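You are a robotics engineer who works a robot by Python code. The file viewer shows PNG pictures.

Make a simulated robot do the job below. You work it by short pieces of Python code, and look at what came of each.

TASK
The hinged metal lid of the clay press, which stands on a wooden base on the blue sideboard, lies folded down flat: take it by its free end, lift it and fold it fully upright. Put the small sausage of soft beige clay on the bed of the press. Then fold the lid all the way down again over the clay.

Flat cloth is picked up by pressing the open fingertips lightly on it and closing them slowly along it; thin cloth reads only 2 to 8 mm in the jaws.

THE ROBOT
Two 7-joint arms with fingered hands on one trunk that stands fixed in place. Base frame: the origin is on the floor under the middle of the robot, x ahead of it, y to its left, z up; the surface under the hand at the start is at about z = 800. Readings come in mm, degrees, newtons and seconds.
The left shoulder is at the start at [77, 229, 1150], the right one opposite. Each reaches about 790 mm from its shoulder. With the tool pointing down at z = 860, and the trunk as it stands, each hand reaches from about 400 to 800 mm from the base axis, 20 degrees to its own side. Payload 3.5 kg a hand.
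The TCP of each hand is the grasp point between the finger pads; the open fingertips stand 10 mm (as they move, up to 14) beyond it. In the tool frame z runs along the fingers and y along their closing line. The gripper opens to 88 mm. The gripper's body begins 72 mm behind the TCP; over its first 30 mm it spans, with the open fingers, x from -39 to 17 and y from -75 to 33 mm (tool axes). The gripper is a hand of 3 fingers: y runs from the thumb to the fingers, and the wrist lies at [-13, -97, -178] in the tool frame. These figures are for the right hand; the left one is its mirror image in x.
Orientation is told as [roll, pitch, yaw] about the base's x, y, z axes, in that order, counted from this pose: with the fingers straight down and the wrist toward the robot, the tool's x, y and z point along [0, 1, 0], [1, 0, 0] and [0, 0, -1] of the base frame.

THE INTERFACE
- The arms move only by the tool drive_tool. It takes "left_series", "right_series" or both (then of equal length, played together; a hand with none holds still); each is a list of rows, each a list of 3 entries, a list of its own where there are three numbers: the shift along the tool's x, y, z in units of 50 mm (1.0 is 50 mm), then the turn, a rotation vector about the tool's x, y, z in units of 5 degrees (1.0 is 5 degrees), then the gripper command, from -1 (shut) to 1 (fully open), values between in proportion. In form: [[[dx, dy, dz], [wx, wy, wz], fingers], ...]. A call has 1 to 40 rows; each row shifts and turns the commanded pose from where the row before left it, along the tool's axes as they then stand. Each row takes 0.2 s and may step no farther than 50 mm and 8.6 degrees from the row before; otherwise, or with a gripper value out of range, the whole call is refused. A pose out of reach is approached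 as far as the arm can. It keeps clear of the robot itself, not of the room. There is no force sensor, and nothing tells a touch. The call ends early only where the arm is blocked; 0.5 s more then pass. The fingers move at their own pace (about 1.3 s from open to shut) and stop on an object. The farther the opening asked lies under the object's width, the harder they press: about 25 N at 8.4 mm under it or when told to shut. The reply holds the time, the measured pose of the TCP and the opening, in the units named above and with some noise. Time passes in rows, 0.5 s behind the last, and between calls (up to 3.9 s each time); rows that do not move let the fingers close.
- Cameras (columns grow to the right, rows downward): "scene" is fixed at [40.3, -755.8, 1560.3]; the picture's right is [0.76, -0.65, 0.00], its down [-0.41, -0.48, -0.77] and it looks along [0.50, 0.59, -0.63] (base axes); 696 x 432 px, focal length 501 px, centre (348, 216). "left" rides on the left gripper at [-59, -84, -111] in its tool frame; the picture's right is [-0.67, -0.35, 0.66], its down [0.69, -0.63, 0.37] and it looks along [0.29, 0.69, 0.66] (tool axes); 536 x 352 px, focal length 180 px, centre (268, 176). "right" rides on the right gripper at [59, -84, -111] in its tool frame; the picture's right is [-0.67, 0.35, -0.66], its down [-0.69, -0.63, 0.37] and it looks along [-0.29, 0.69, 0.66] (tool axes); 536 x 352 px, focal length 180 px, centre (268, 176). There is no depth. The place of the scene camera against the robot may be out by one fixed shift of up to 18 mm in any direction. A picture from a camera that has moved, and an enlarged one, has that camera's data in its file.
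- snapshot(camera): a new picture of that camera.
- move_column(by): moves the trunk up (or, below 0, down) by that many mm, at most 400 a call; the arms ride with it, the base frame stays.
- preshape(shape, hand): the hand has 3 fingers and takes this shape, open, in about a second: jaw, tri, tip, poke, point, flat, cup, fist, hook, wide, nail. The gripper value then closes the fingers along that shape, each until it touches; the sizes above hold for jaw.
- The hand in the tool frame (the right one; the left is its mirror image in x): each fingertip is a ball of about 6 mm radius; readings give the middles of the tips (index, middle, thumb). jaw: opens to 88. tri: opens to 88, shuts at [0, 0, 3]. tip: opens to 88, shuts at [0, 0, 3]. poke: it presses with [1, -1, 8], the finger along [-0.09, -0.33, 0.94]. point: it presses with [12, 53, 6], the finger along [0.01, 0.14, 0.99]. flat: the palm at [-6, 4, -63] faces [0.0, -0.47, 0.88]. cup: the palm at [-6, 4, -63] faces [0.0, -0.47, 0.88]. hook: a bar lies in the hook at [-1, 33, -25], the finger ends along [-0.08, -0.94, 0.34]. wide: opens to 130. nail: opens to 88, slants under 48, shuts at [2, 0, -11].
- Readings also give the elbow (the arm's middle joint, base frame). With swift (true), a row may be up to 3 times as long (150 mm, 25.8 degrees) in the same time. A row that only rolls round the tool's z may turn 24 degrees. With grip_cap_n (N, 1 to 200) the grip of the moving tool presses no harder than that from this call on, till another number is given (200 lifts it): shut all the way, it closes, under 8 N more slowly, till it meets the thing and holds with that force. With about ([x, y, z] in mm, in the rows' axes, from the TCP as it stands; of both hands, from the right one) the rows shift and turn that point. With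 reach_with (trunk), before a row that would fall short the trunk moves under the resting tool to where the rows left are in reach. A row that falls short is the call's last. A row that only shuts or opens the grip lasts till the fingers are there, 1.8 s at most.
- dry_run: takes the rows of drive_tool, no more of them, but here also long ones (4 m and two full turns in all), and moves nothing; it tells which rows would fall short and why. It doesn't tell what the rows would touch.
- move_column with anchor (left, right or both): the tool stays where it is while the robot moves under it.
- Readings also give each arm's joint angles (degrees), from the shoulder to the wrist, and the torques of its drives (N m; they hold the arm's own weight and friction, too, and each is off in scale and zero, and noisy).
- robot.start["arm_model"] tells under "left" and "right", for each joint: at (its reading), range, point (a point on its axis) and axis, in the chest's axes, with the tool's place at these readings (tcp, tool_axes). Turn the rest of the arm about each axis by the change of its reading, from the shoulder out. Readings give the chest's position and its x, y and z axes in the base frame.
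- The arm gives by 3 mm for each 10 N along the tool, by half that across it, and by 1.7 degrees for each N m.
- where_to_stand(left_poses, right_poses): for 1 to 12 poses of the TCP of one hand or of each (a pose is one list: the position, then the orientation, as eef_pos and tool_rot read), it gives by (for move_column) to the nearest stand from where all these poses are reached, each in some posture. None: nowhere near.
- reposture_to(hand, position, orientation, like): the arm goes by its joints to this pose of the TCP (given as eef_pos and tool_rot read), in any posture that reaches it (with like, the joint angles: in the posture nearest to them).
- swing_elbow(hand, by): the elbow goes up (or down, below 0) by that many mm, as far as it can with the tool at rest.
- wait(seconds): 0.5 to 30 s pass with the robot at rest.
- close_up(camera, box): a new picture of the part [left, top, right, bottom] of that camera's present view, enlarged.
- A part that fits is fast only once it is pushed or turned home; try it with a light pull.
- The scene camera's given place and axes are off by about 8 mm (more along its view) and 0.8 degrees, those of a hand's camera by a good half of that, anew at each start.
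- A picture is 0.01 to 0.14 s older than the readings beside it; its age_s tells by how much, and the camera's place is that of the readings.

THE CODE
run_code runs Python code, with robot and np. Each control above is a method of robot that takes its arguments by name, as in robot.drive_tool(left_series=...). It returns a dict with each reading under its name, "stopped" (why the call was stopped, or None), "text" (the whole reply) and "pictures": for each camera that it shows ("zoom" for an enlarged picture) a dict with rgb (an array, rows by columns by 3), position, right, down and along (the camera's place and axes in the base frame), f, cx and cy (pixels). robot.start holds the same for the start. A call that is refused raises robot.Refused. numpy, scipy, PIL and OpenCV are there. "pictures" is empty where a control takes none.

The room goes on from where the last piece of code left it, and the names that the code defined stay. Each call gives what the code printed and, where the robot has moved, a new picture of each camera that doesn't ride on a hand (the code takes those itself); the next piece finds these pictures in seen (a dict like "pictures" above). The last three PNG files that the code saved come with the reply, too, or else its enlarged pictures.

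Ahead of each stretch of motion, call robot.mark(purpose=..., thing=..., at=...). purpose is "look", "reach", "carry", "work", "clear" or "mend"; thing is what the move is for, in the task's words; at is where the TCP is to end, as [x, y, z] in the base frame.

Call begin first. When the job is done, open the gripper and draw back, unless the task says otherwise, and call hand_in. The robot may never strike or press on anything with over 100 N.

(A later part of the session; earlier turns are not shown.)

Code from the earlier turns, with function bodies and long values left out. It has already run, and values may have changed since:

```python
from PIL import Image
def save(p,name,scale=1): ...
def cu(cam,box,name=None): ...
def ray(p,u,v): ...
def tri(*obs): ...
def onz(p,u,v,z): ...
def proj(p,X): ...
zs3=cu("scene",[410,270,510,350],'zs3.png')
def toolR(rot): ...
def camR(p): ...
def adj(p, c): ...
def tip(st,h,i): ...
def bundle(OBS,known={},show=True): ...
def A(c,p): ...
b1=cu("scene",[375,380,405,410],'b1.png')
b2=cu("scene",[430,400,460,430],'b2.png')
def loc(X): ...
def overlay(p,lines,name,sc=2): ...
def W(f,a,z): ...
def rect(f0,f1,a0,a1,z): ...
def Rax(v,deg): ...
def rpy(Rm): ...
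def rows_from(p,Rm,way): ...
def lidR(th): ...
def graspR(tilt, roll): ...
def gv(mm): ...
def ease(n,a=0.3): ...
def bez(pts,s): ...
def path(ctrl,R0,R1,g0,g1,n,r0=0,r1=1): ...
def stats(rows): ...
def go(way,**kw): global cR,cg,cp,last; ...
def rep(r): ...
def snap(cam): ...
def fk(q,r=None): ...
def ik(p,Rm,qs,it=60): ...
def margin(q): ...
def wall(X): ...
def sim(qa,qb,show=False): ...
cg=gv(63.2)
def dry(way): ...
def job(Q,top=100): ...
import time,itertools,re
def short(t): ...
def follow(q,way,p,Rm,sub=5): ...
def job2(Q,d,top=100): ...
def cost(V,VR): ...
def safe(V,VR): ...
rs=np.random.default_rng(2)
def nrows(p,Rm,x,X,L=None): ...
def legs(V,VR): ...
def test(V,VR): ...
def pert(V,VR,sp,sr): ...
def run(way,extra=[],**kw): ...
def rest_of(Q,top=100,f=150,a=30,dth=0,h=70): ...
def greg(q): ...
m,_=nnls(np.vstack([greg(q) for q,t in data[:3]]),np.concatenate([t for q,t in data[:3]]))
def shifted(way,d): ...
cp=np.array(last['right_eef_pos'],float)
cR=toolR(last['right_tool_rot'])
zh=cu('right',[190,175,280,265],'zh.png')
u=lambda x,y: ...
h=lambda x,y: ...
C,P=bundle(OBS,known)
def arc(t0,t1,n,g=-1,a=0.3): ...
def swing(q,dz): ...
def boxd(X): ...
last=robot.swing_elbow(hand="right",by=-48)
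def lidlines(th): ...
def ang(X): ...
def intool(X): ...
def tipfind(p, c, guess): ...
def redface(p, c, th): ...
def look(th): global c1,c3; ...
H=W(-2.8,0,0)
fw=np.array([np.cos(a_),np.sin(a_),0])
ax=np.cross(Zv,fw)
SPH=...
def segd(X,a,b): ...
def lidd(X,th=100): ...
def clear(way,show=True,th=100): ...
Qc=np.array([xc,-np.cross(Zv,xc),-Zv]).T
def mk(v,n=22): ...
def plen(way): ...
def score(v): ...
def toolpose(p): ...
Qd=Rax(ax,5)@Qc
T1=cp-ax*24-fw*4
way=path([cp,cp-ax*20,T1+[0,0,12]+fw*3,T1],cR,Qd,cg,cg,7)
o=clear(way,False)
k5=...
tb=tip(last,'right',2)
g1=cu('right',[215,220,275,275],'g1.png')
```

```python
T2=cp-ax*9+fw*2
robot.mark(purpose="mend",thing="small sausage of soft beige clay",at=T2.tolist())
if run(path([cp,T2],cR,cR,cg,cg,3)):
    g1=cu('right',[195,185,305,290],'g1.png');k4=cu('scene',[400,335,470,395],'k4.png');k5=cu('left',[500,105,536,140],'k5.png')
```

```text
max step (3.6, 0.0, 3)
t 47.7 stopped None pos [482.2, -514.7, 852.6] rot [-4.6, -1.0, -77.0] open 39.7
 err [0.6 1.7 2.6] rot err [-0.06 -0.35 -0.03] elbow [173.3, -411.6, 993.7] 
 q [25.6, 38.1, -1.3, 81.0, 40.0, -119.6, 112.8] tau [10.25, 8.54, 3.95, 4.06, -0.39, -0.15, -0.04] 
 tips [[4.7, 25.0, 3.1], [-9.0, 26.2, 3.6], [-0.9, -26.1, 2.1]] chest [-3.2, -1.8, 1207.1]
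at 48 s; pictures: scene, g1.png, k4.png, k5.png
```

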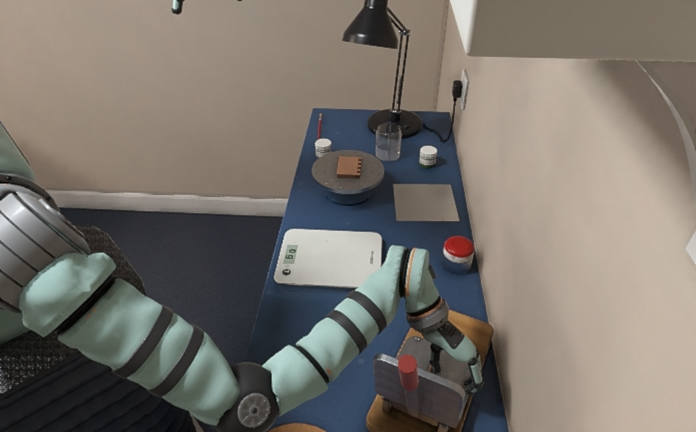

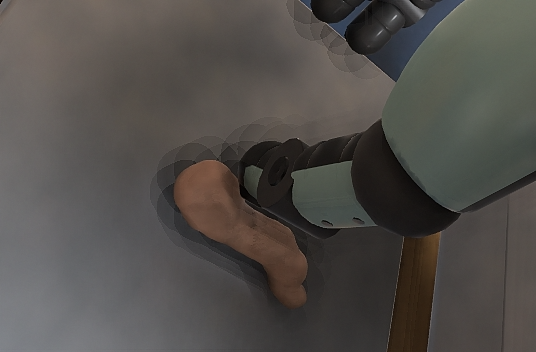

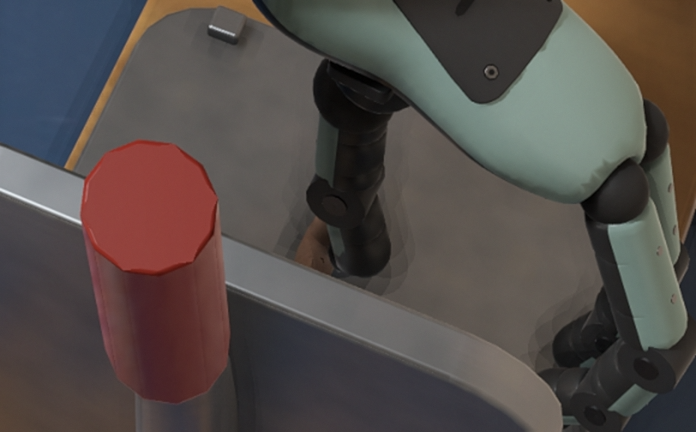

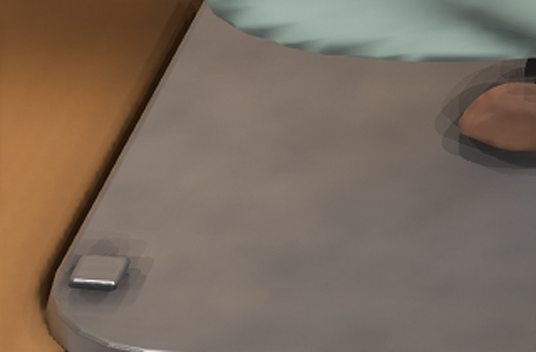

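```python
g1=cu('right',[225,222,270,262],'g1.png');k4=cu('scene',[424,354,446,374],'k4.png');k5=cu('left',[520,106,536,124],'k5.png')
print(tri((A('r',g1),160,130),(A('l',k5),420,180)))
```

```text
(array([ 486.6, -474.8,  851.9]), [2.2, 2.2])
at 48 s; pictures: g1.png, k4.png, k5.png
```

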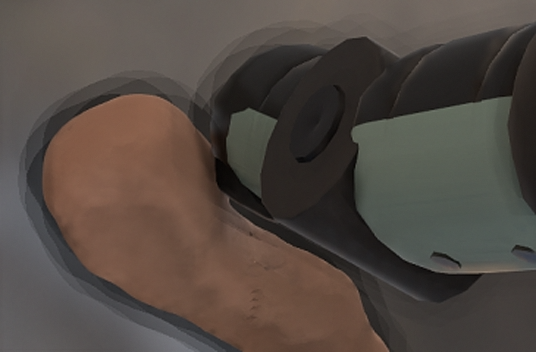

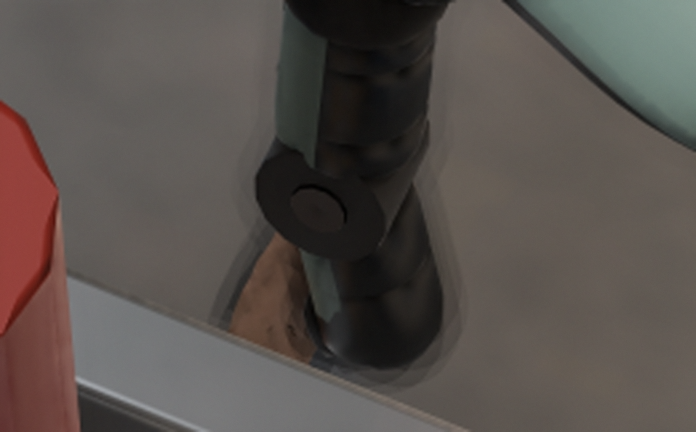

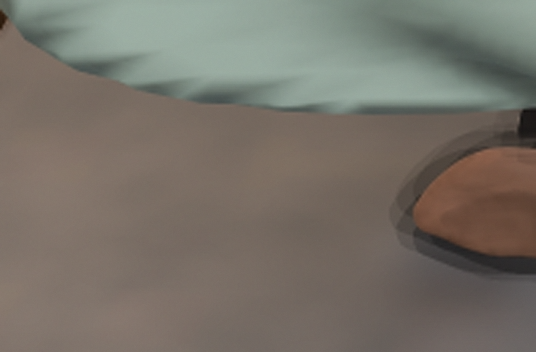

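```python
tb=tip(last,'right',2);print(loc(tb),tb)
Ta=cp+ax*7-fw*2+[0,0,4];Tb=cp+ax*10-fw*3+[0,0,-2.0]
way=[(cp+ax*2+[0,0,3],cR,cg),(Ta,cR,cg),((Ta+Tb)/2+ax*.5,cR,cg),(Tb,cR,cg)]
robot.mark(purpose="mend",thing="small sausage of soft beige clay",at=Tb.tolist())
if run(way):
    print(loc(tip(last,'right',2)),tip(last,'right',2))
    g1=cu('right',[210,200,290,280],'g1.png');k4=cu('scene',[412,345,452,378],'k4.png');k5=cu('left',[510,105,536,135],'k5.png')
```

```text
[83.6 -5.8  5.2] [ 475.29939668 -489.54687242  850.1237434 ]
max step (5.5, 0.0, 4)
t 48.8 stopped None pos [475.7, -507.0, 850.1] rot [-4.6, -1.0, -77.1] open 40.0
 err [0.8 1.3 2.1] rot err [-0.06 -0.35 -0.13] elbow [169.1, -414.7, 990.4] 
 q [24.5, 37.8, -1.8, 83.0, 41.0, -121.2, 114.7] tau [8.79, 7.2, 3.5, 2.99, -0.14, -0.08, -0.07] 
 tips [[4.7, 25.0, 3.1], [-9.0, 26.2, 3.6], [0.6, -26.9, 1.8]] chest [-4.0, -0.4, 1207.5]
[82.3  4.3  2.9] [ 470.14492287 -480.71296827  847.78848953]
at 49 s; pictures: scene, g1.png, k4.png, k5.png
```

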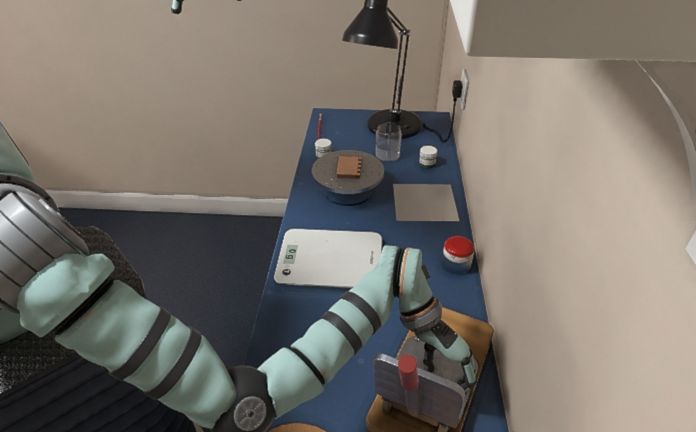

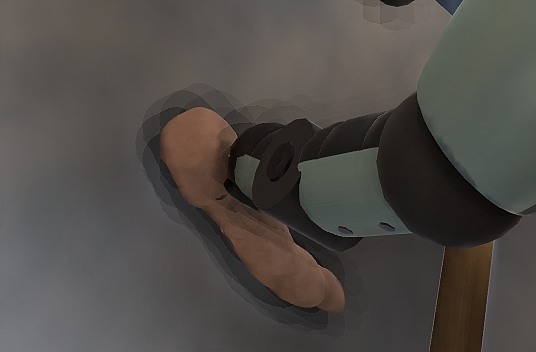

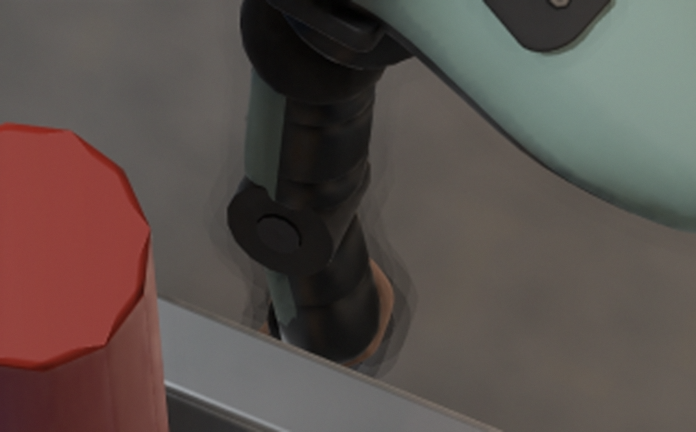

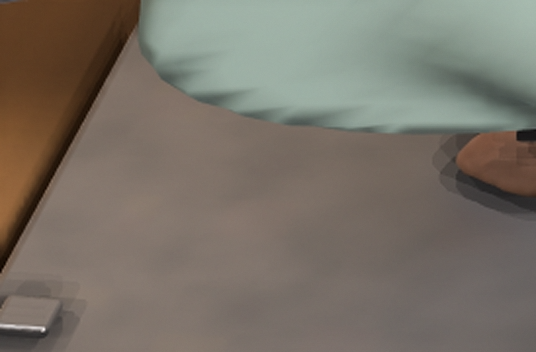

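```python
c0_=cp.copy()
way=[(c0_+ax*3,cR,cg),(c0_+ax*7,cR,cg),(c0_+ax*11,cR,cg),(c0_+ax*15+[0,0,1],cR,cg),(c0_+ax*18+[0,0,5],cR,cg),(c0_+ax*19+[0,0,9],cR,cg)]
robot.mark(purpose="mend",thing="small sausage of soft beige clay",at=way[-1][0].tolist())
if run(way):
    print(loc(tip(last,'right',2)),tip(last,'right',2))
    g1=cu('right',[200,180,310,280],'g1.png');k4=cu('scene',[405,338,455,380],'k4.png');k5=cu('left',[510,105,536,135],'k5.png')
```

```text
max step (5.0, 0.0, 6)
t 50.3 stopped None pos [467.8, -490.2, 859.6] rot [-5.0, -1.1, -77.2] open 40.1
 err [0.2 0.6 2.6] rot err [-0.25  0.02 -0.24] elbow [164.5, -400.9, 980.7] 
 q [23.4, 34.9, 0.0, 87.9, 41.3, -127.6, 117.0] tau [10.42, 7.1, 3.41, 3.96, -0.36, -0.17, -0.08] 
 tips [[4.7, 25.0, 3.1], [-9.0, 26.2, 3.6], [-0.4, -26.6, 3.2]] chest [-3.7, -0.9, 1207.5]
[80.5 22.7 11. ] [ 461.26076305 -464.47490371  855.93696835]
at 50 s; pictures: scene, g1.png, k4.png, k5.png
```

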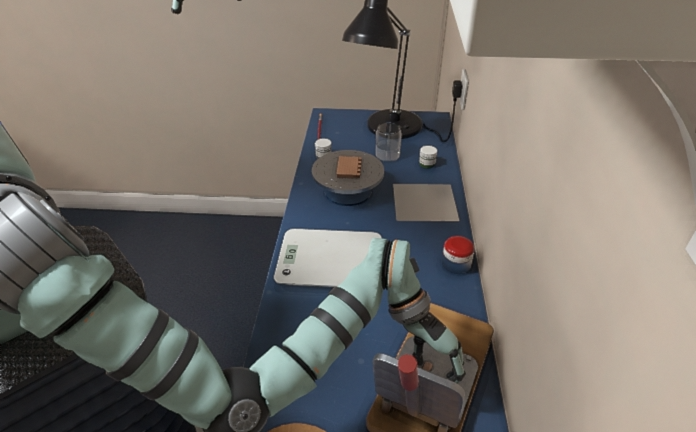

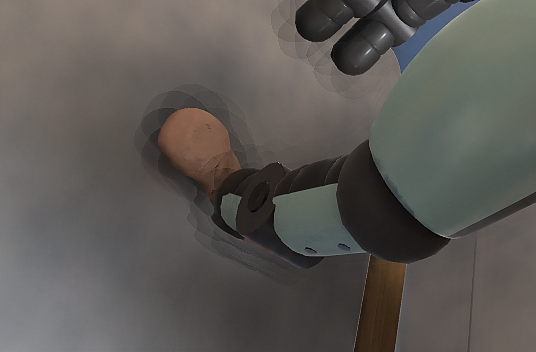

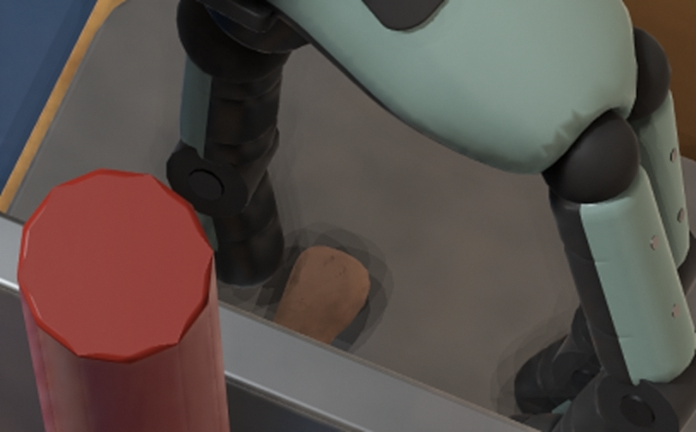

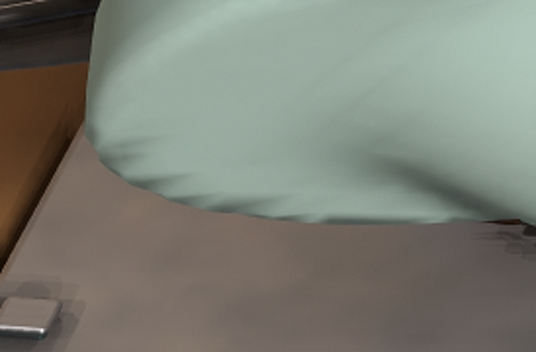

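```python
X,e=tri((A('s',k4),328,285),(A('r',g1),195,141));print(X,e,loc(X),intool(X))
Hc0=P['red0']+(P['red1']-P['red0'])*0.55
def closepose(th,tilt,roll,dz=2.5):
    Q=graspR(tilt,roll);return H+lidR(th)@(Hc0-Q[:,2]*dz+Q[:,0]*1.5-H),lidR(th)@Q
qtop=np.array([-18.1,18.5,41.8,128.3,42.8,-38.6,95.8])
for tilt,roll in [(10,12),(15,12),(20,12),(15,18),(20,18)]:
    x,X=closepose(100,tilt,roll);q,e=ik(x,X,qtop);pts=fk(q)[2]
    o=follow(q,[(*closepose(t,tilt,roll),0) for t in range(90,-1,-10)],x,X)
    xb,Xb=closepose(0,tilt,roll)
    print(tilt,roll,x.round(0),q.round(0),'box',round(min(boxd(x+X@s[:3])-s[3] for s in SPH)),round(boxd(pts[5])),'elbow box',round(min(boxd(fk(q)[2][3]) for q,e in o)),'margin',round(min(margin(q) for q,e in o)),'end',o[-1][0].round(0),'wall',round(min(wall(xb+Xb@s[:3])[0]-s[3] for s in SPH)))
```

```text
[ 475.7 -469.9  840.5] [0.1, 0.1] [91.7 12.1 -4.4] [ 13.8 -18.4  17.6]
10 12 [ 330. -544. 1047.] [-24.  17.  42. 126.  46. -26.  91.] box 51 113 elbow box 119 margin 13 end [  45.   25.   -9.   59.   15. -109.  102.] wall 16
15 12 [ 330. -544. 1048.] [-24.  18.  43. 128.  45. -32.  93.] box 50 113 elbow box 103 margin 12 end [  49.   27.  -15.   54.   20. -111.  103.] wall 15
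20 12 [ 330. -544. 1048.] [-24.  20.  44. 129.  45. -38.  95.] box 51 113 elbow box 90 margin 12 end [  53.   28.  -21.   47.   24. -113.  104.] wall 14
15 18 [ 330. -544. 1048.] [-18.  11.  45. 131.  37. -37.  96.] box 70 132 elbow box 153 margin 10 end [  46.   21.   -6.   56.    2. -107.   97.] wall 18
20 18 [ 330. -544. 1048.] [-19.  13.  45. 132.  36. -43.  97.] box 70 133 elbow box 137 margin 10 end [  49.   22.  -11.   51.    6. -109.   98.] wall 17
at 50 s; pictures: none, as the robot has not moved
```

```python
TI,RO=10,14
Gt,Qt=closepose(100,TI,RO);up=lidR(100)@fw
def mk2(v,p0,n=20): return path([p0,p0+[v[0],v[1],v[2]],Gt+up*v[3]+fw*v[4]+ax*v[5],Gt+up*v[6]+ax*v[9],Gt],cR,Qt,cg,gv(56),n,r0=v[7],r1=v[8])
S1=cp+np.array([4,8,36.])
robot.mark(purpose="clear",thing="small sausage of soft beige clay",at=S1.tolist())
if run(path([cp,S1],cR,cR,cg,cg,3)):
    g1=cu('right',[170,160,320,290],'g1.png');k4=cu('scene',[400,325,485,395],'k4.png')
```

```text
max step (14.6, 0.0, 3)
t 51.4 stopped None pos [472.6, -482.4, 893.9] rot [-5.0, -1.1, -77.2] open 39.5
 err [1.  0.4 0.9] rot err [-0.25  0.02 -0.24] elbow [178.6, -394.1, 984.1] 
 q [26.0, 33.1, 3.5, 91.5, 44.8, -137.4, 118.6] tau [10.28, 7.49, 3.27, 3.93, -0.36, -0.22, 0.01] 
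 tips [[4.7, 25.0, 3.1], [-9.0, 26.2, 3.6], [-0.4, -26.6, 3.2]] chest [-3.9, -1.8, 1205.7]
at 51 s; pictures: scene, g1.png, k4.png
```

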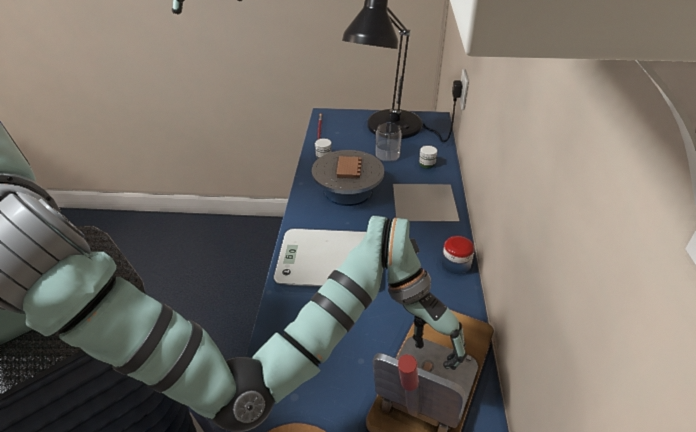

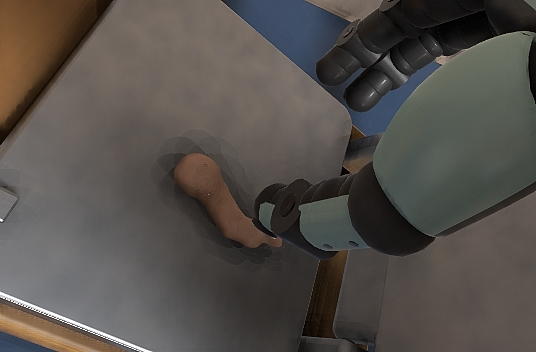

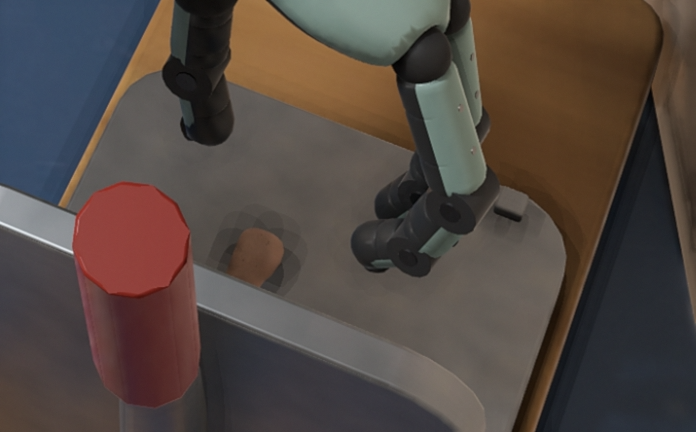

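```python
for uv in [(198,175),(225,212),(245,230),(276,243)]:print(loc(onz(A('r',g1),*uv,840)))
def score2(v):
    way=mk2(v,cp);o=clear(way,False)
    return plen(way)+30*max(0,22-o[:-4,0].min())+30*max(0,13-o[:,0].min())+10*max(0,45-o[:,1].min())+10*max(0,55-o[:,2].min())+15*max(0,9-o[:,3].min())+20*o[:,4].max(),o.min(0).round(0)
v=np.array([10,30,110,110,170,20,130,.05,.85,0.]);sg=np.array([20,20,25,25,30,25,20,.04,.04,10]);best=score2(v);print(best);t0=time.time()
while time.time()-t0<70:
    v2=v+rs.normal(0,1,10)*sg*rs.choice([.3,1]);v2[7]=np.clip(v2[7],0,.4);v2[8]=np.clip(v2[8],.6,.95)
    s=score2(v2)
    if s[0]<best[0]:v,best=v2,s
print(v.round(2),best);way=mk2(v,cp);print(stats(rows_from(cp,cR,way)));clear(way)
closing=[(*closepose(t,TI,RO),-1) for t in range(90,-1,-10)]
print(dry(way+closing))
```

```text
[91.8 11.3 -4.9]
[75.7 17.8 -4.9]
[64.8 19.8 -4.9]
[49.1 18.2 -4.9]
(611.5799734136446, array([14., 56., 65.,  6.,  0.]))
[ -3.31   5.52   0.19 135.68 215.09  -3.16  69.98   0.06   0.95 -19.97] (341.9232012517443, array([14., 50., 65., 10.,  0.]))
(21.6, 6.8, 20)
[ 471. -482.  896.] lid 43 box 154 wall 65 jm 27 e 0.0 elbow [ 178. -395.  983.] [  26.   33.    3.   91.   45. -137.  118.]
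[ 472. -481.  904.] lid 46 box 157 wall 65 jm 25 e 0.0 elbow [ 181. -393.  984.] [  27.   33.    4.   92.   46. -139.  118.]
[ 472. -481.  917.] lid 50 box 159 wall 65 jm 23 e 0.0 elbow [ 182. -392.  983.] [  27.   33.    6.   94.   46. -141.  119.]
[ 472. -481.  934.] lid 56 box 150 wall 67 jm 24 e 0.0 elbow [ 174. -395.  981.] [  25.   33.    8.   99.   47. -139.  119.]
[ 471. -482.  954.] lid 63 box 140 wall 68 jm 26 e 0.0 elbow [ 165. -400.  980.] [  24.   34.   11.  104.   48. -137.  120.]
[ 469. -483.  975.] lid 65 box 129 wall 70 jm 29 e 0.0 elbow [ 155. -406.  978.] [  22.   34.   14.  109.   49. -134.  120.]
[ 466. -486.  997.] lid 64 box 117 wall 73 jm 30 e 0.0 elbow [ 143. -412.  977.] [  20.   35.   17.  114.   49. -130.  121.]
[ 461. -489. 1017.] lid 66 box 104 wall 76 jm 26 e 0.0 elbow [ 131. -417.  976.] [  17.   35.   20.  118.   50. -126.  121.]
[ 455. -493. 1038.] lid 56 box 91 wall 79 jm 22 e 0.0 elbow [ 116. -421.  974.] [  15.   36.   24.  122.   50. -121.  120.]
[ 446. -499. 1056.] lid 47 box 78 wall 84 jm 18 e 0.0 elbow [ 100. -424.  971.] [  12.   36.   28.  125.   49. -115.  120.]
[ 434. -505. 1073.] lid 38 box 65 wall 89 jm 15 e 0.0 elbow [  82. -423.  967.] [   8.   35.   32.  128.   49. -108.  118.]
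[ 419. -513. 1087.] lid 31 box 54 wall 95 jm 13 e 0.0 elbow [  60. -419.  960.] [   4.   33.   37.  131.   49. -100.  116.]
[ 402. -522. 1096.] lid 26 box 50 wall 103 jm 11 e 0.0 elbow [  36. -408.  952.] [  0.  30.  42. 133.  48. -91. 113.]
[ 382. -531. 1098.] lid 21 box 60 wall 111 jm 10 e 0.0 elbow [  11. -390.  942.] [ -4.  26.  46. 134.  48. -80. 108.]
[ 363. -539. 1093.] lid 23 box 63 wall 120 jm 10 e 0.0 elbow [ -13. -366.  932.] [ -8.  20.  49. 134.  48. -67. 102.]
[ 347. -545. 1083.] lid 22 box 62 wall 128 jm 11 e 0.0 elbow [ -34. -341.  926.] [-11.  15.  51. 132.  50. -55.  95.]
[ 336. -547. 1070.] lid 15 box 58 wall 134 jm 13 e 0.0 elbow [ -49. -321.  923.] [-14.  11.  50. 130.  51. -43.  88.]
[ 331. -547. 1058.] lid 13 box 56 wall 139 jm 15 e 0.0 elbow [ -58. -310.  923.] [-16.  10.  49. 128.  53. -37.  84.]
[ 330. -545. 1050.] lid 14 box 56 wall 141 jm 16 e 0.0 elbow [ -62. -306.  924.] [-17.   9.  48. 128.  53. -35.  82.]
[ 330. -544. 1047.] lid 14 box 57 wall 141 jm 16 e 0.0 elbow [ -63. -305.  924.] [-17.   9.  48. 128.  53. -34.  82.]
every row is in reach
at 51 s; pictures: scene
```

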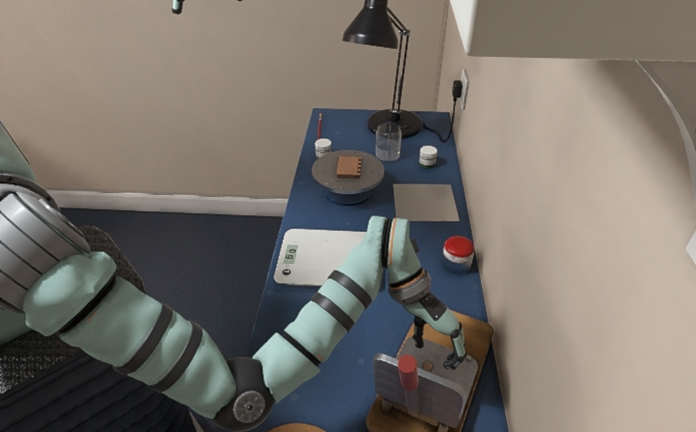

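```python
v2=v.copy();v2[3]+=8;v2[6]+=12
way=mk2(v2,cp);way=[(x,X,min(gv(58),cg+(gv(58)-cg)*(i+1)/10)) for i,(x,X,g) in enumerate(way)]
o=clear(way,False);print(o[:,0].round(0),o.min(0).round(0))
robot.mark(purpose="reach",thing="free end of the lid of the clay press",at=Gt.tolist())
if o[:,1].min()>42 and run(way,closing):
    c1=cu('scene',[370,335,450,400],'c1.png');c3=cu('right',[220,140,340,280],'c3.png')
    print(toolpose(c3)[0])
```

```text
[44. 47. 51. 57. 65. 65. 66. 67. 58. 50. 43. 37. 33. 29. 28. 23. 15. 14.
 15. 14.] [14. 53. 65. 10.  0.]
max step (22.4, 6.8, 20)
t 55.9 stopped None pos [330.3, -544.2, 1047.7] rot [90.1, -0.1, -81.2] open 58.3
 err [ 0.3 -0.3  0.4] rot err [-0.08 -0.11 -0.1 ] elbow [-63.0, -303.3, 921.2] 
 q [-16.8, 8.5, 47.8, 128.3, 52.5, -34.4, 82.1] tau [0.02, 5.04, 2.03, 4.94, 0.03, 0.4, -0.11] 
 tips [[6.4, 35.3, 3.3], [-9.1, 34.9, 2.9], [0.1, -35.3, 3.2]] chest [-5.3, -2.1, 1206.7]
[ 330.00138344 -543.21975427 1049.93346198]
at 56 s; pictures: scene, c1.png, c3.png
```

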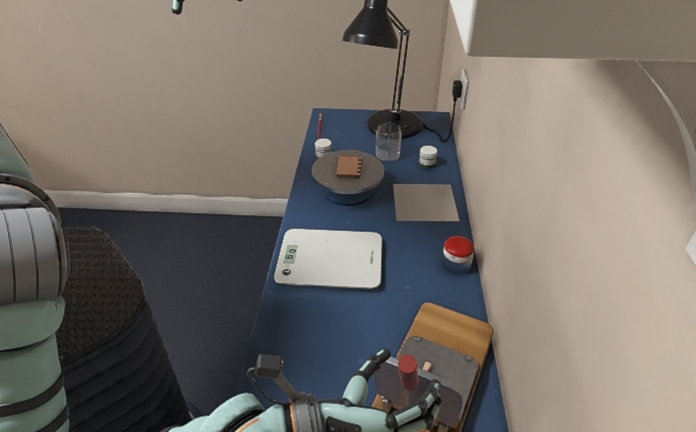

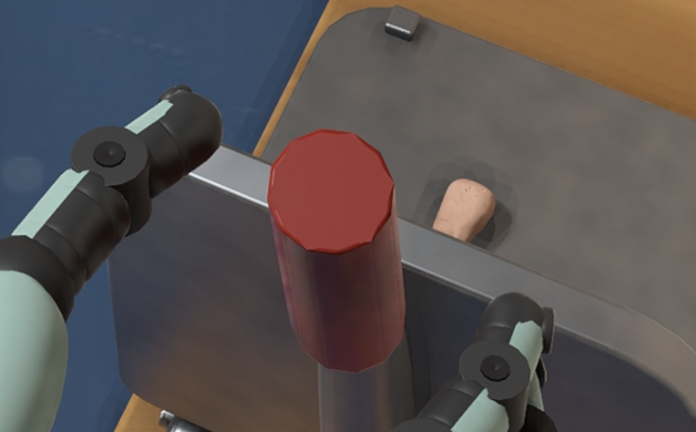

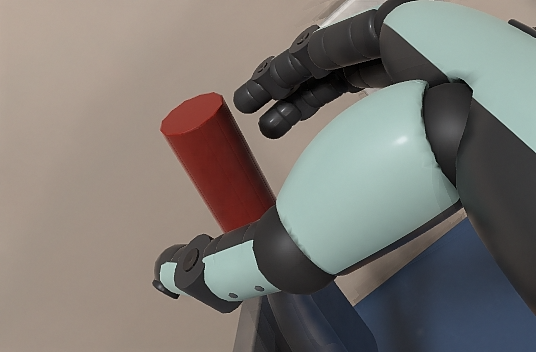

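```python
Xt,e=tri((A('s',c1),332,191),(A('r',c3),192,113));print('tip',Xt,e,ang(Xt))
Xi,e=tri((A('s',c1),512,323),(A('r',c3),247,100));print('index',Xi,e,intool(Xi))
Xh,e=tri((A('s',c1),190,125),(A('r',c3),176,266));print('thumb',Xh,e,intool(Xh))
dh=lidR(100)@(P['red1']-P['red0']);dh/=np.linalg.norm(dh);dt=cR.T@dh;t_=intool(Xt);print(t_,dt)
for x in (5,0,-9):print(x,(t_+dt*(x-t_[0])/dt[0]).round(1))
```

```text
tip [ 322.1 -545.5 1076.2] [0.5, 0.5] (100.1, 244.5, 2.2)
index [ 336.7 -575.8 1057. ] [0.6, 0.6] [ 9.2 32.2  1.5]
thumb [ 326.2 -508.4 1052.3] [0.4, 0.4] [  4.7 -36.    1.4]
[28.5  0.1 -8.3] [ 0.95053275  0.07514684 -0.3013975 ]
5 [ 5.  -1.8 -0.8]
0 [ 0.  -2.2  0.7]
-9 [-9.  -2.9  3.6]
at 56 s; pictures: none, as the robot has not moved
```

```python
DZ=3.7
x,X=closepose(100,TI,RO,DZ)
if run([(x,X,gv(36)),(x,X,-1),(x,X,-1)],grip_cap_n=25):
    c1=cu('scene',[370,335,450,400],'c1.png');c3=cu('right',[220,140,340,280],'c3.png')
    print('tau res',(np.array(last['right_joint torques'])-greg(last['right_joint angles'])@m).round(2))
```

```text
max step (1.2, 0.0, 3)
t 58.3 stopped None pos [330.0, -543.8, 1048.2] rot [90.1, -0.2, -81.2] open 12.8
 err [1.1 0.3 0.9] rot err [-0.18 -0.13 -0.1 ] elbow [-64.2, -304.4, 926.7] 
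 q [-17.0, 8.4, 47.8, 128.5, 52.5, -34.5, 82.1] tau [-0.67, 5.29, 1.98, 4.63, 0.2, 0.35, -0.11] 
 tips [[6.1, 13.1, 3.9], [-10.3, 13.0, 2.8], [0.4, -14.3, 2.1]] chest [-4.9, -2.3, 1206.7]
tau res [-0.6  -0.13 -0.2  -0.18  0.13 -0.04 -0.12]
at 58 s; pictures: scene, c1.png, c3.png
```

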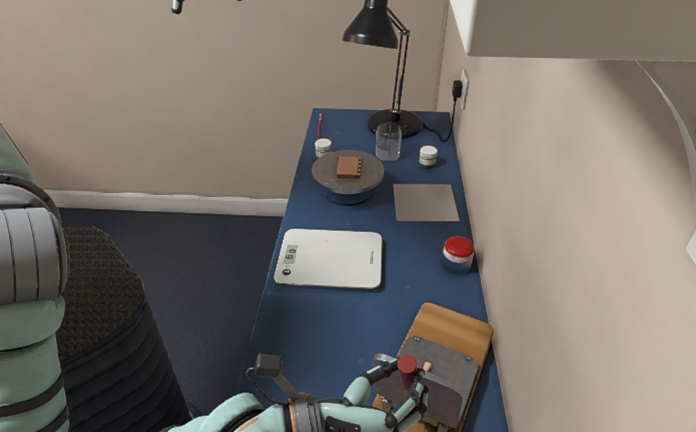

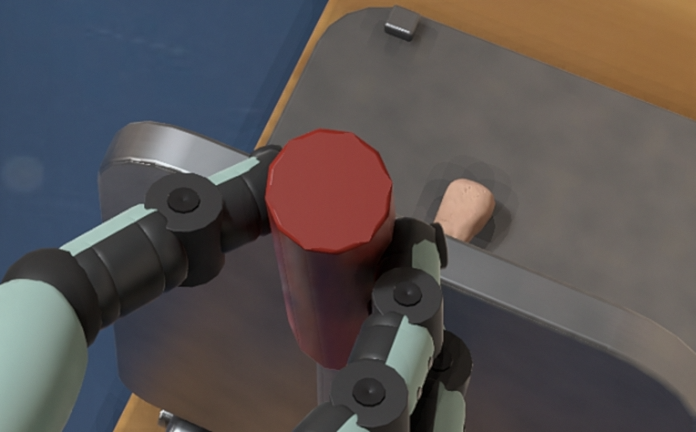

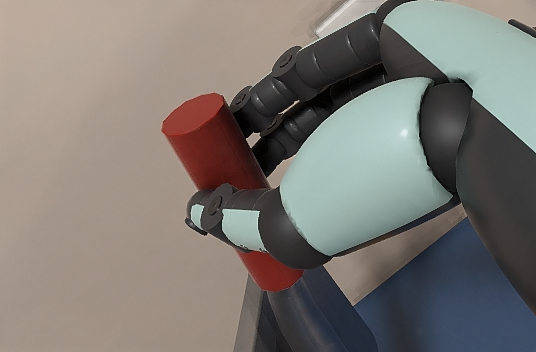

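```python
def arc2(t0,t1,n,g=-1,a=0.3): return [(*closepose(t,TI,RO,DZ),g) for t in t0+(t1-t0)*ease(n,a)]
way=arc2(100,9,19)
o=follow(np.array(last['right_joint angles']),way,cp,cR);bd=min(boxd(fk(q)[2][3]) for q,e in o);print('elbow to box',bd,min(fk(q)[2][3][2] for q,e in o))
robot.mark(purpose="work",thing="hinged metal lid of the clay press",at=closepose(0,TI,RO,DZ)[0].tolist())
if bd>100 and run(way,arc2(9,-3,2)):
    c1=cu('scene',[415,240,505,325],'c1.png');c3=cu('right',[220,140,340,280],'c3.png');d1=cu('scene',[340,270,520,432],'d1.png')
    print('tau res',(np.array(last['right_joint torques'])-greg(last['right_joint angles'])@m).round(2))
```

```text
elbow to box 169.08789440357532 915.5494245070055
max step (22.9, 6.1, 19)
t 62.6 stopped None pos [584.8, -435.1, 917.2] rot [-1.3, -14.2, -66.9] open 12.8
 err [1.6 1.6 3.3] rot err [-0.29  0.16 -0.11] elbow [244.5, -319.5, 990.7] 
 q [39.2, 20.2, 3.5, 76.4, 6.2, -109.2, 96.1] tau [12.2, 4.73, 2.02, 4.49, -0.53, -0.6, -0.05] 
 tips [[6.1, 13.1, 3.9], [-9.0, 12.6, 2.8], [0.8, -15.2, 2.3]] chest [-1.9, -0.8, 1205.8]
tau res [-0.64 -0.51  0.32 -0.46 -0.22 -0.57 -0.06]
at 63 s; pictures: scene, c1.png, c3.png, d1.png
```

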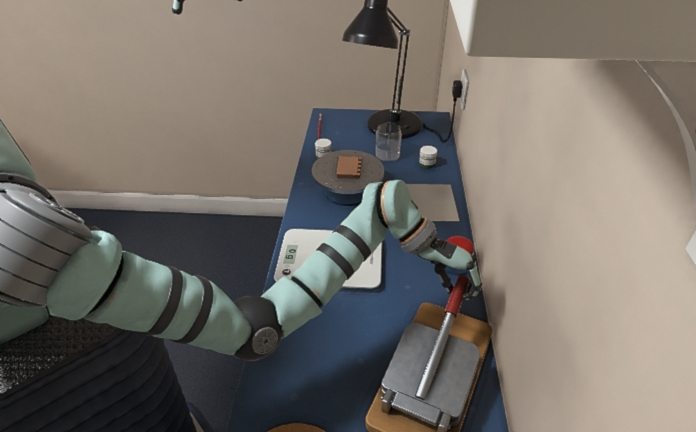

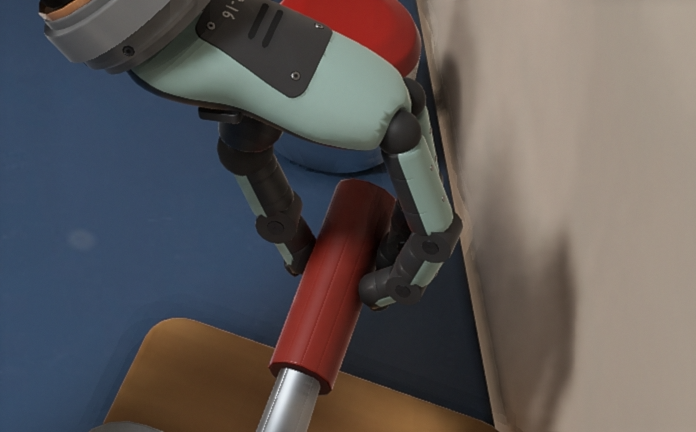

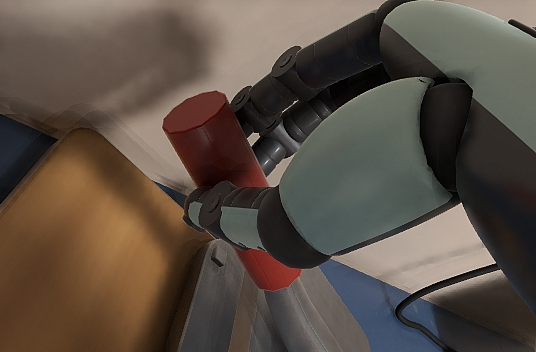

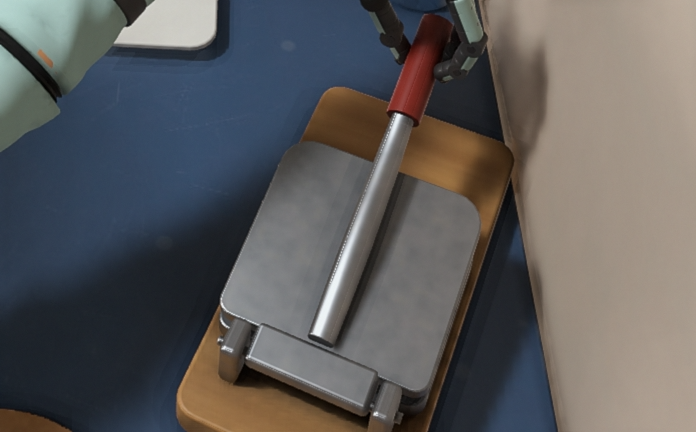

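```python
def force():
    q=last['right_joint angles'];x,X,pts,axs=fk(np.array(q));J=np.array([np.cross(a,x-o)/1000 for a,o in zip(axs,pts)])
    r=np.array(last['right_joint torques'])-greg(q)@m;F=np.linalg.lstsq(J,r,rcond=None)[0];print('tau res',r.round(2),'force by hand',F.round(1))
force()
if run(arc2(9,-1,9)):
    force()
    c1=cu('scene',[415,240,505,325],'c1.png');c3=cu('right',[220,140,340,280],'c3.png');c4=cu('right',[220,240,310,352],'c4.png')
```

```text
tau res [-0.64 -0.51  0.32 -0.46 -0.22 -0.57 -0.06] force by hand [-2.9  0.8  0.1]
max step (5.3, 1.4, 9)
t 64.7 stopped None pos [594.1, -433.4, 882.0] rot [-11.6, -13.8, -64.5] open 12.3
 err [ 2.7 -0.2  4.5] rot err [-0.17  0.21 -0.19] elbow [268.3, -306.9, 1010.3] 
 q [44.9, 19.6, -0.5, 60.1, 2.7, -107.0, 95.8] tau [10.44, 3.26, 1.86, 3.19, 0.31, -0.4, -0.18] 
 tips [[6.6, 12.7, 3.9], [-9.0, 12.6, 2.8], [0.8, -15.2, 2.3]] chest [-2.6, 0.8, 1206.5]
tau res [-3.45 -1.94  0.26 -1.83  0.65 -0.3  -0.19] force by hand [-3.8  1.5 -4.4]
at 65 s; pictures: scene, c1.png, c3.png, c4.png
```

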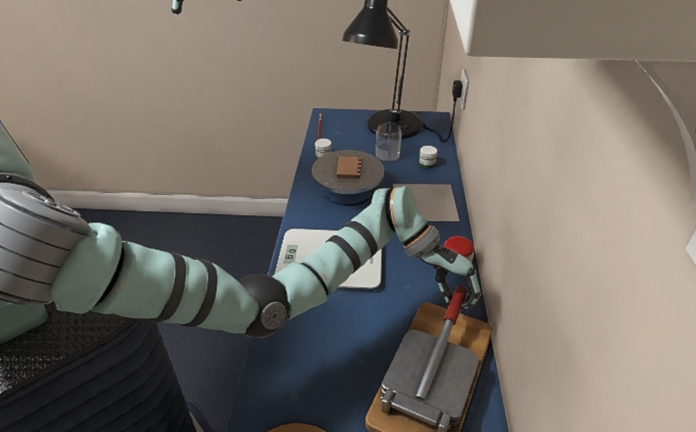

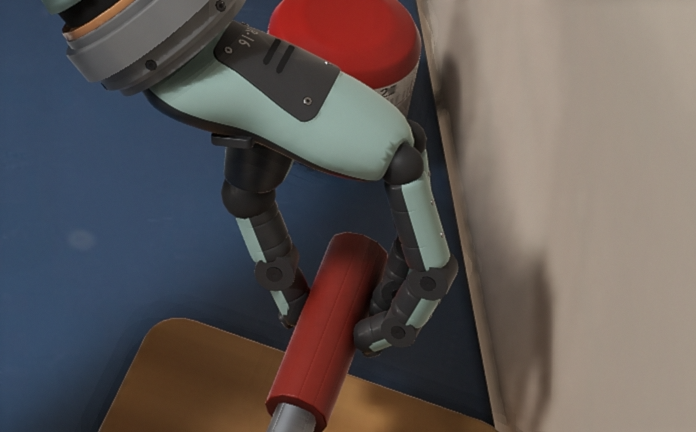

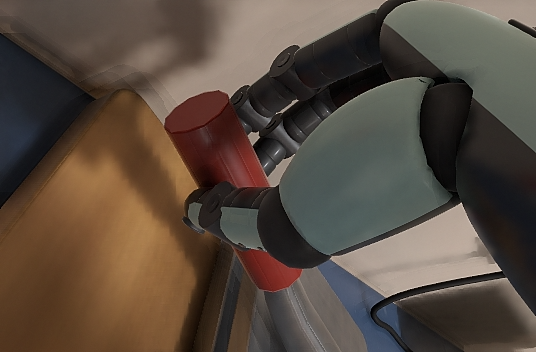

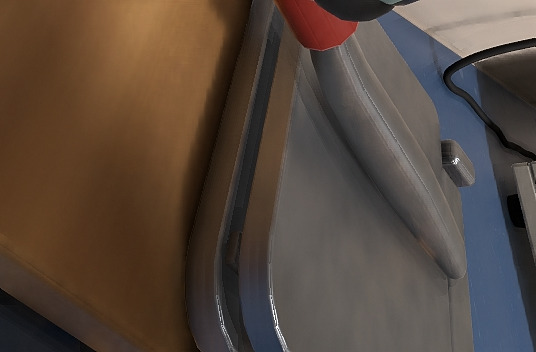

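```python
c4=cu('right',[200,298,270,340],'c4.png')
d1=cu('scene',[340,270,520,432],'d1.png')
k5=cu('left',[470,85,536,150],'k5.png')
Xt,e=tri((A('s',c1),*np.array([358,250])),(A('r',c3),196,112));print('tip',Xt,e,ang(Xt),loc(Xt))
print('at start, same calibration',tri((A('s',zs3),357,96),(A('r',zh),186,86)))
```

```text
tip [ 617.1 -420.2  885.9] [0.1, 0.1] (0.8, 244.8, 2.9) [241.3   2.9  41. ]
at start, same calibration (array([ 620.6, -416.3,  883.5]), [0.6, 0.6])
at 65 s; pictures: c4.png, d1.png, k5.png
```

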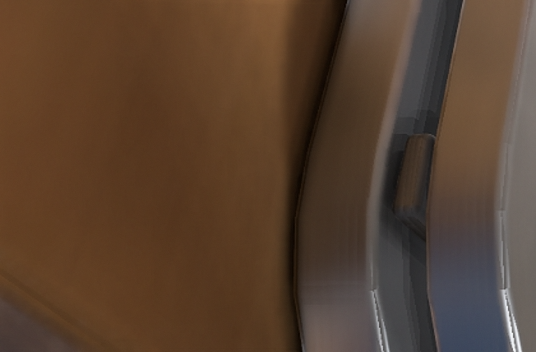

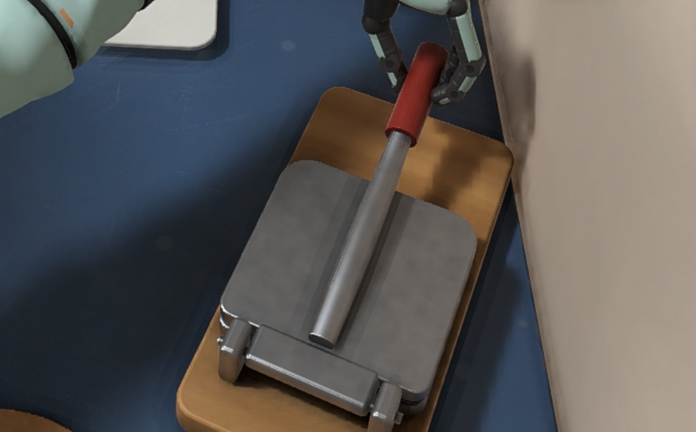

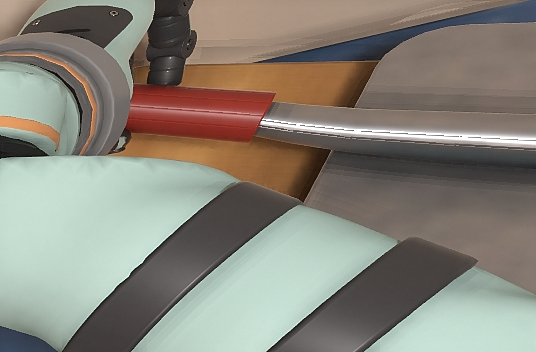

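```python
if run(arc2(-1,-2.6,3)):
    force()
    c1=cu('scene',[415,240,505,325],'c1.png');c3=cu('right',[220,140,340,280],'c3.png');c4=cu('right',[200,298,270,340],'c4.png')
```

```text
max step (2.4, 0.6, 3)
t 65.7 stopped None pos [594.5, -431.8, 877.6] rot [-13.0, -13.8, -63.9] open 13.3
 err [2.3 1.1 6.1] rot err [-0.14 -0.04  0.08] elbow [267.7, -306.9, 1011.8] 
 q [45.9, 19.5, -1.2, 57.6, 2.1, -106.4, 95.6] tau [7.79, 3.6, 1.9, 2.02, 0.72, -0.59, -0.15] 
 tips [[3.7, 12.8, 3.0], [-10.0, 13.2, 2.6], [0.2, -14.2, 2.0]] chest [-2.5, 1.3, 1206.5]
tau res [-6.25 -1.6   0.32 -2.99  1.07 -0.49 -0.16] force by hand [-5.2 -0.2 -7.7]
at 66 s; pictures: scene, c1.png, c3.png, c4.png
```

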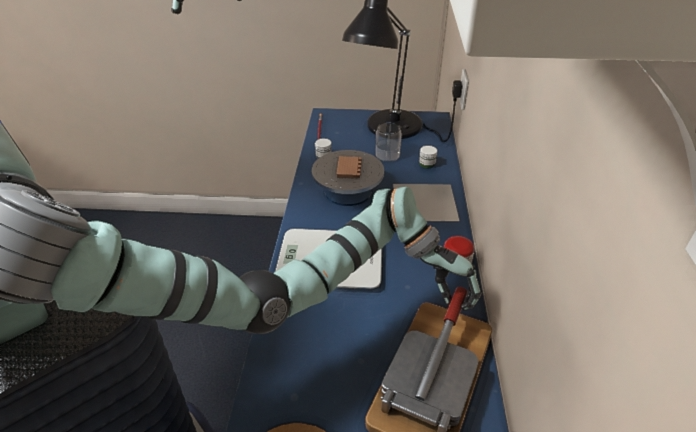

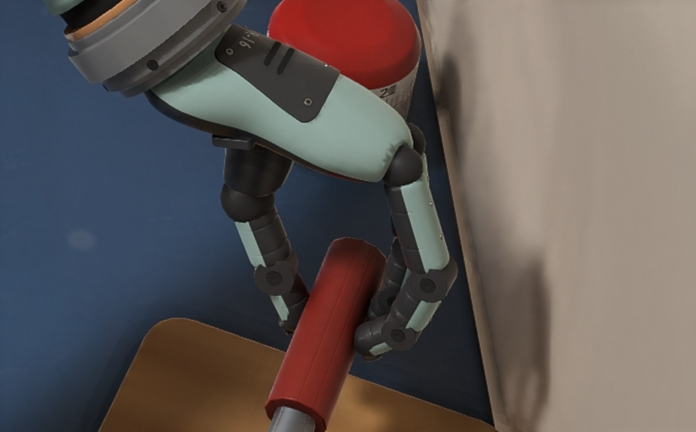

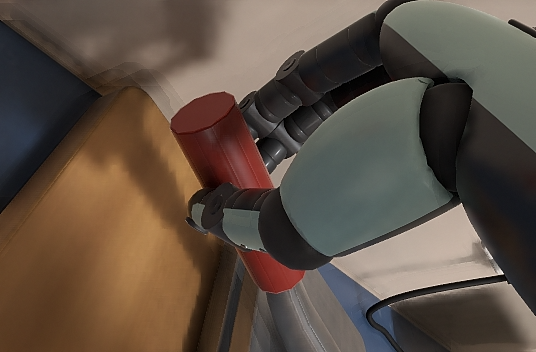

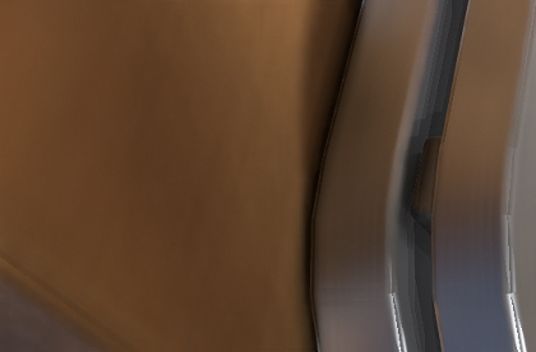

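```python
def redtop(p):
    im=p['rgb'].astype(float);return (im[...,0]>1.7*im[...,1])&(im[...,0]>1.7*im[...,2])&(im[...,0]>35)
Xt,e=tri((A('s',c1),356,255),(A('r',c3),203,112));print('tip',Xt,e,ang(Xt),loc(Xt))
c5=cu('right',[205,300,265,352],'c5.png');c6=cu('right',[245,235,285,285],'c6.png')
b1n=cu("scene",[375,380,405,410]);b2n=cu("scene",[430,400,460,430])
Image.fromarray(np.vstack([np.hstack([b1['rgb'],b1n['rgb']]),np.hstack([b2['rgb'],b2n['rgb']])])).save('cmp.png')
```

```text
tip [ 617.8 -419.8  882.9] [0.7, 0.7] (0.1, 245.1, 3.0) [242.1   3.   38. ]
at 66 s; pictures: c5.png, c6.png, cmp.png
```

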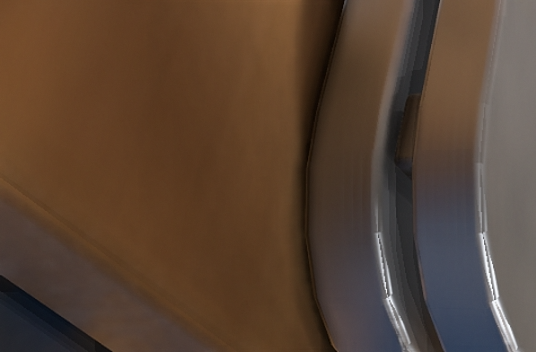

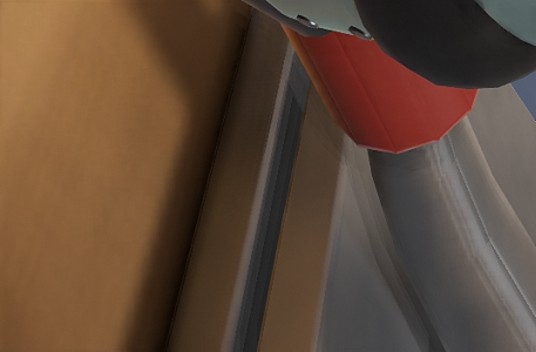

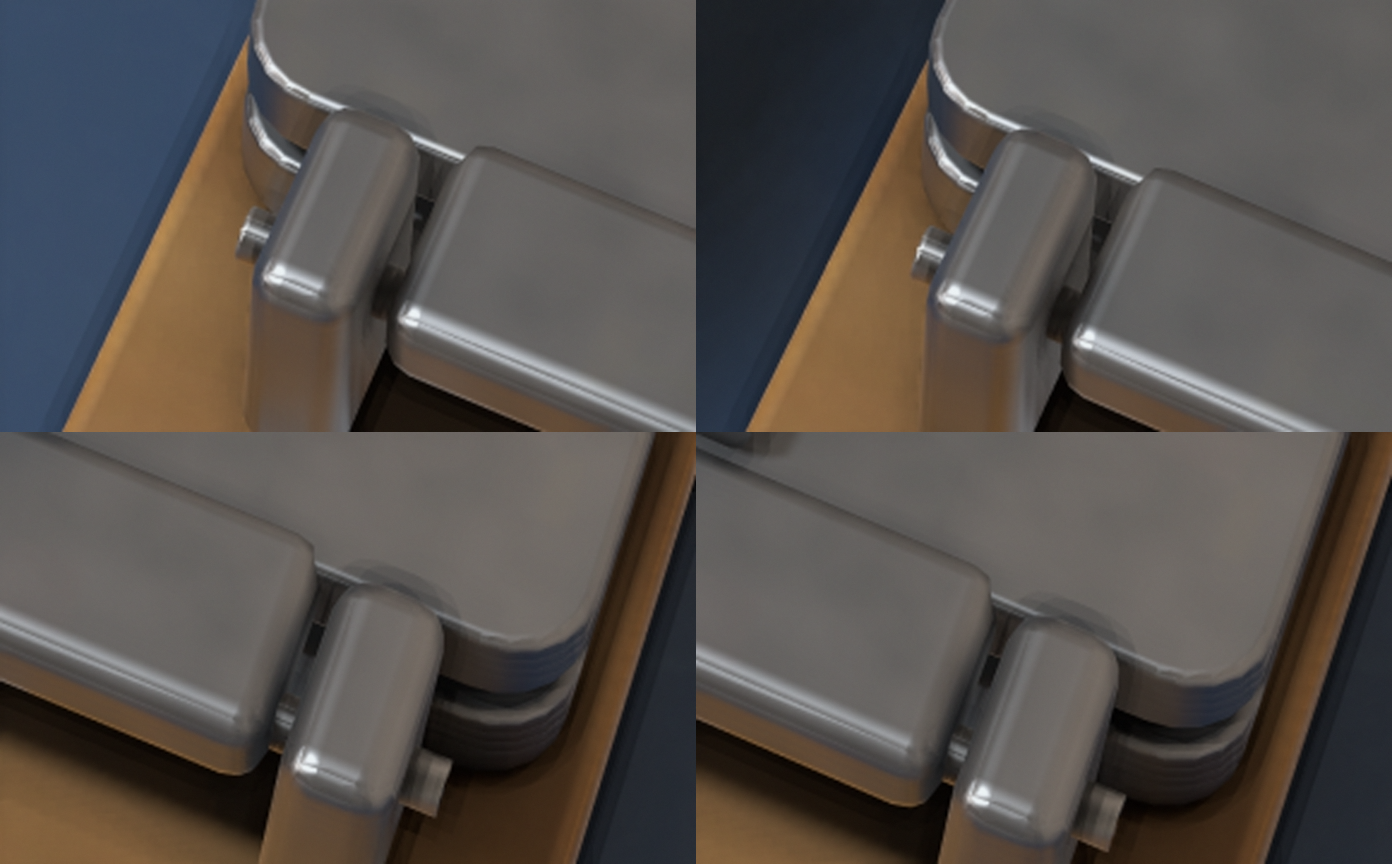

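```python
x1=cp+[0,0,2];E=x1-cR[:,2]*110+ax*35-fw*15+[0,0,15]
way=[(x1,cR,gv(50)),(x1,cR,gv(50)),(x1,cR,gv(50))]+path([x1,x1-cR[:,2]*80,E],cR,cR,gv(50),1,7,r0=.4,r1=1)
robot.mark(purpose="clear",thing="hinged metal lid of the clay press",at=E.tolist())
print(min(wall(x+X@np.array([20,20+44*(g+1)/2,-25]))[0] for x,X,g in way))
if run(way,grip_cap_n=200):
    force()
    c1=cu('scene',[415,240,505,325],'c1.png');c3=cu('right',[150,150,330,352],'c3.png');d1=cu('scene',[340,270,520,432],'d1.png')
```

```text
25.237832355080887
max step (24.7, 0.0, 10)
t 68.1 stopped None pos [577.2, -369.7, 993.2] rot [-13.0, -13.6, -63.8] open 82.5
 err [1.4 3.2 0.5] rot err [0.04 0.05 0.18] elbow [280.0, -265.8, 1017.3] 
 q [49.7, 11.3, 5.8, 77.7, 4.6, -132.2, 93.3] tau [14.09, 3.44, 1.2, 4.93, -0.45, -0.23, -0.02] 
 tips [[4.7, 46.1, 2.8], [-8.5, 48.6, 4.0], [0.3, -49.5, 1.9]] chest [-2.3, 0.8, 1206.5]
tau res [ 0.05 -0.35  0.48  0.21 -0.15 -0.14 -0.03] force by hand [-1.5  0.6  0.5]
at 68 s; pictures: scene, c1.png, c3.png, d1.png
```

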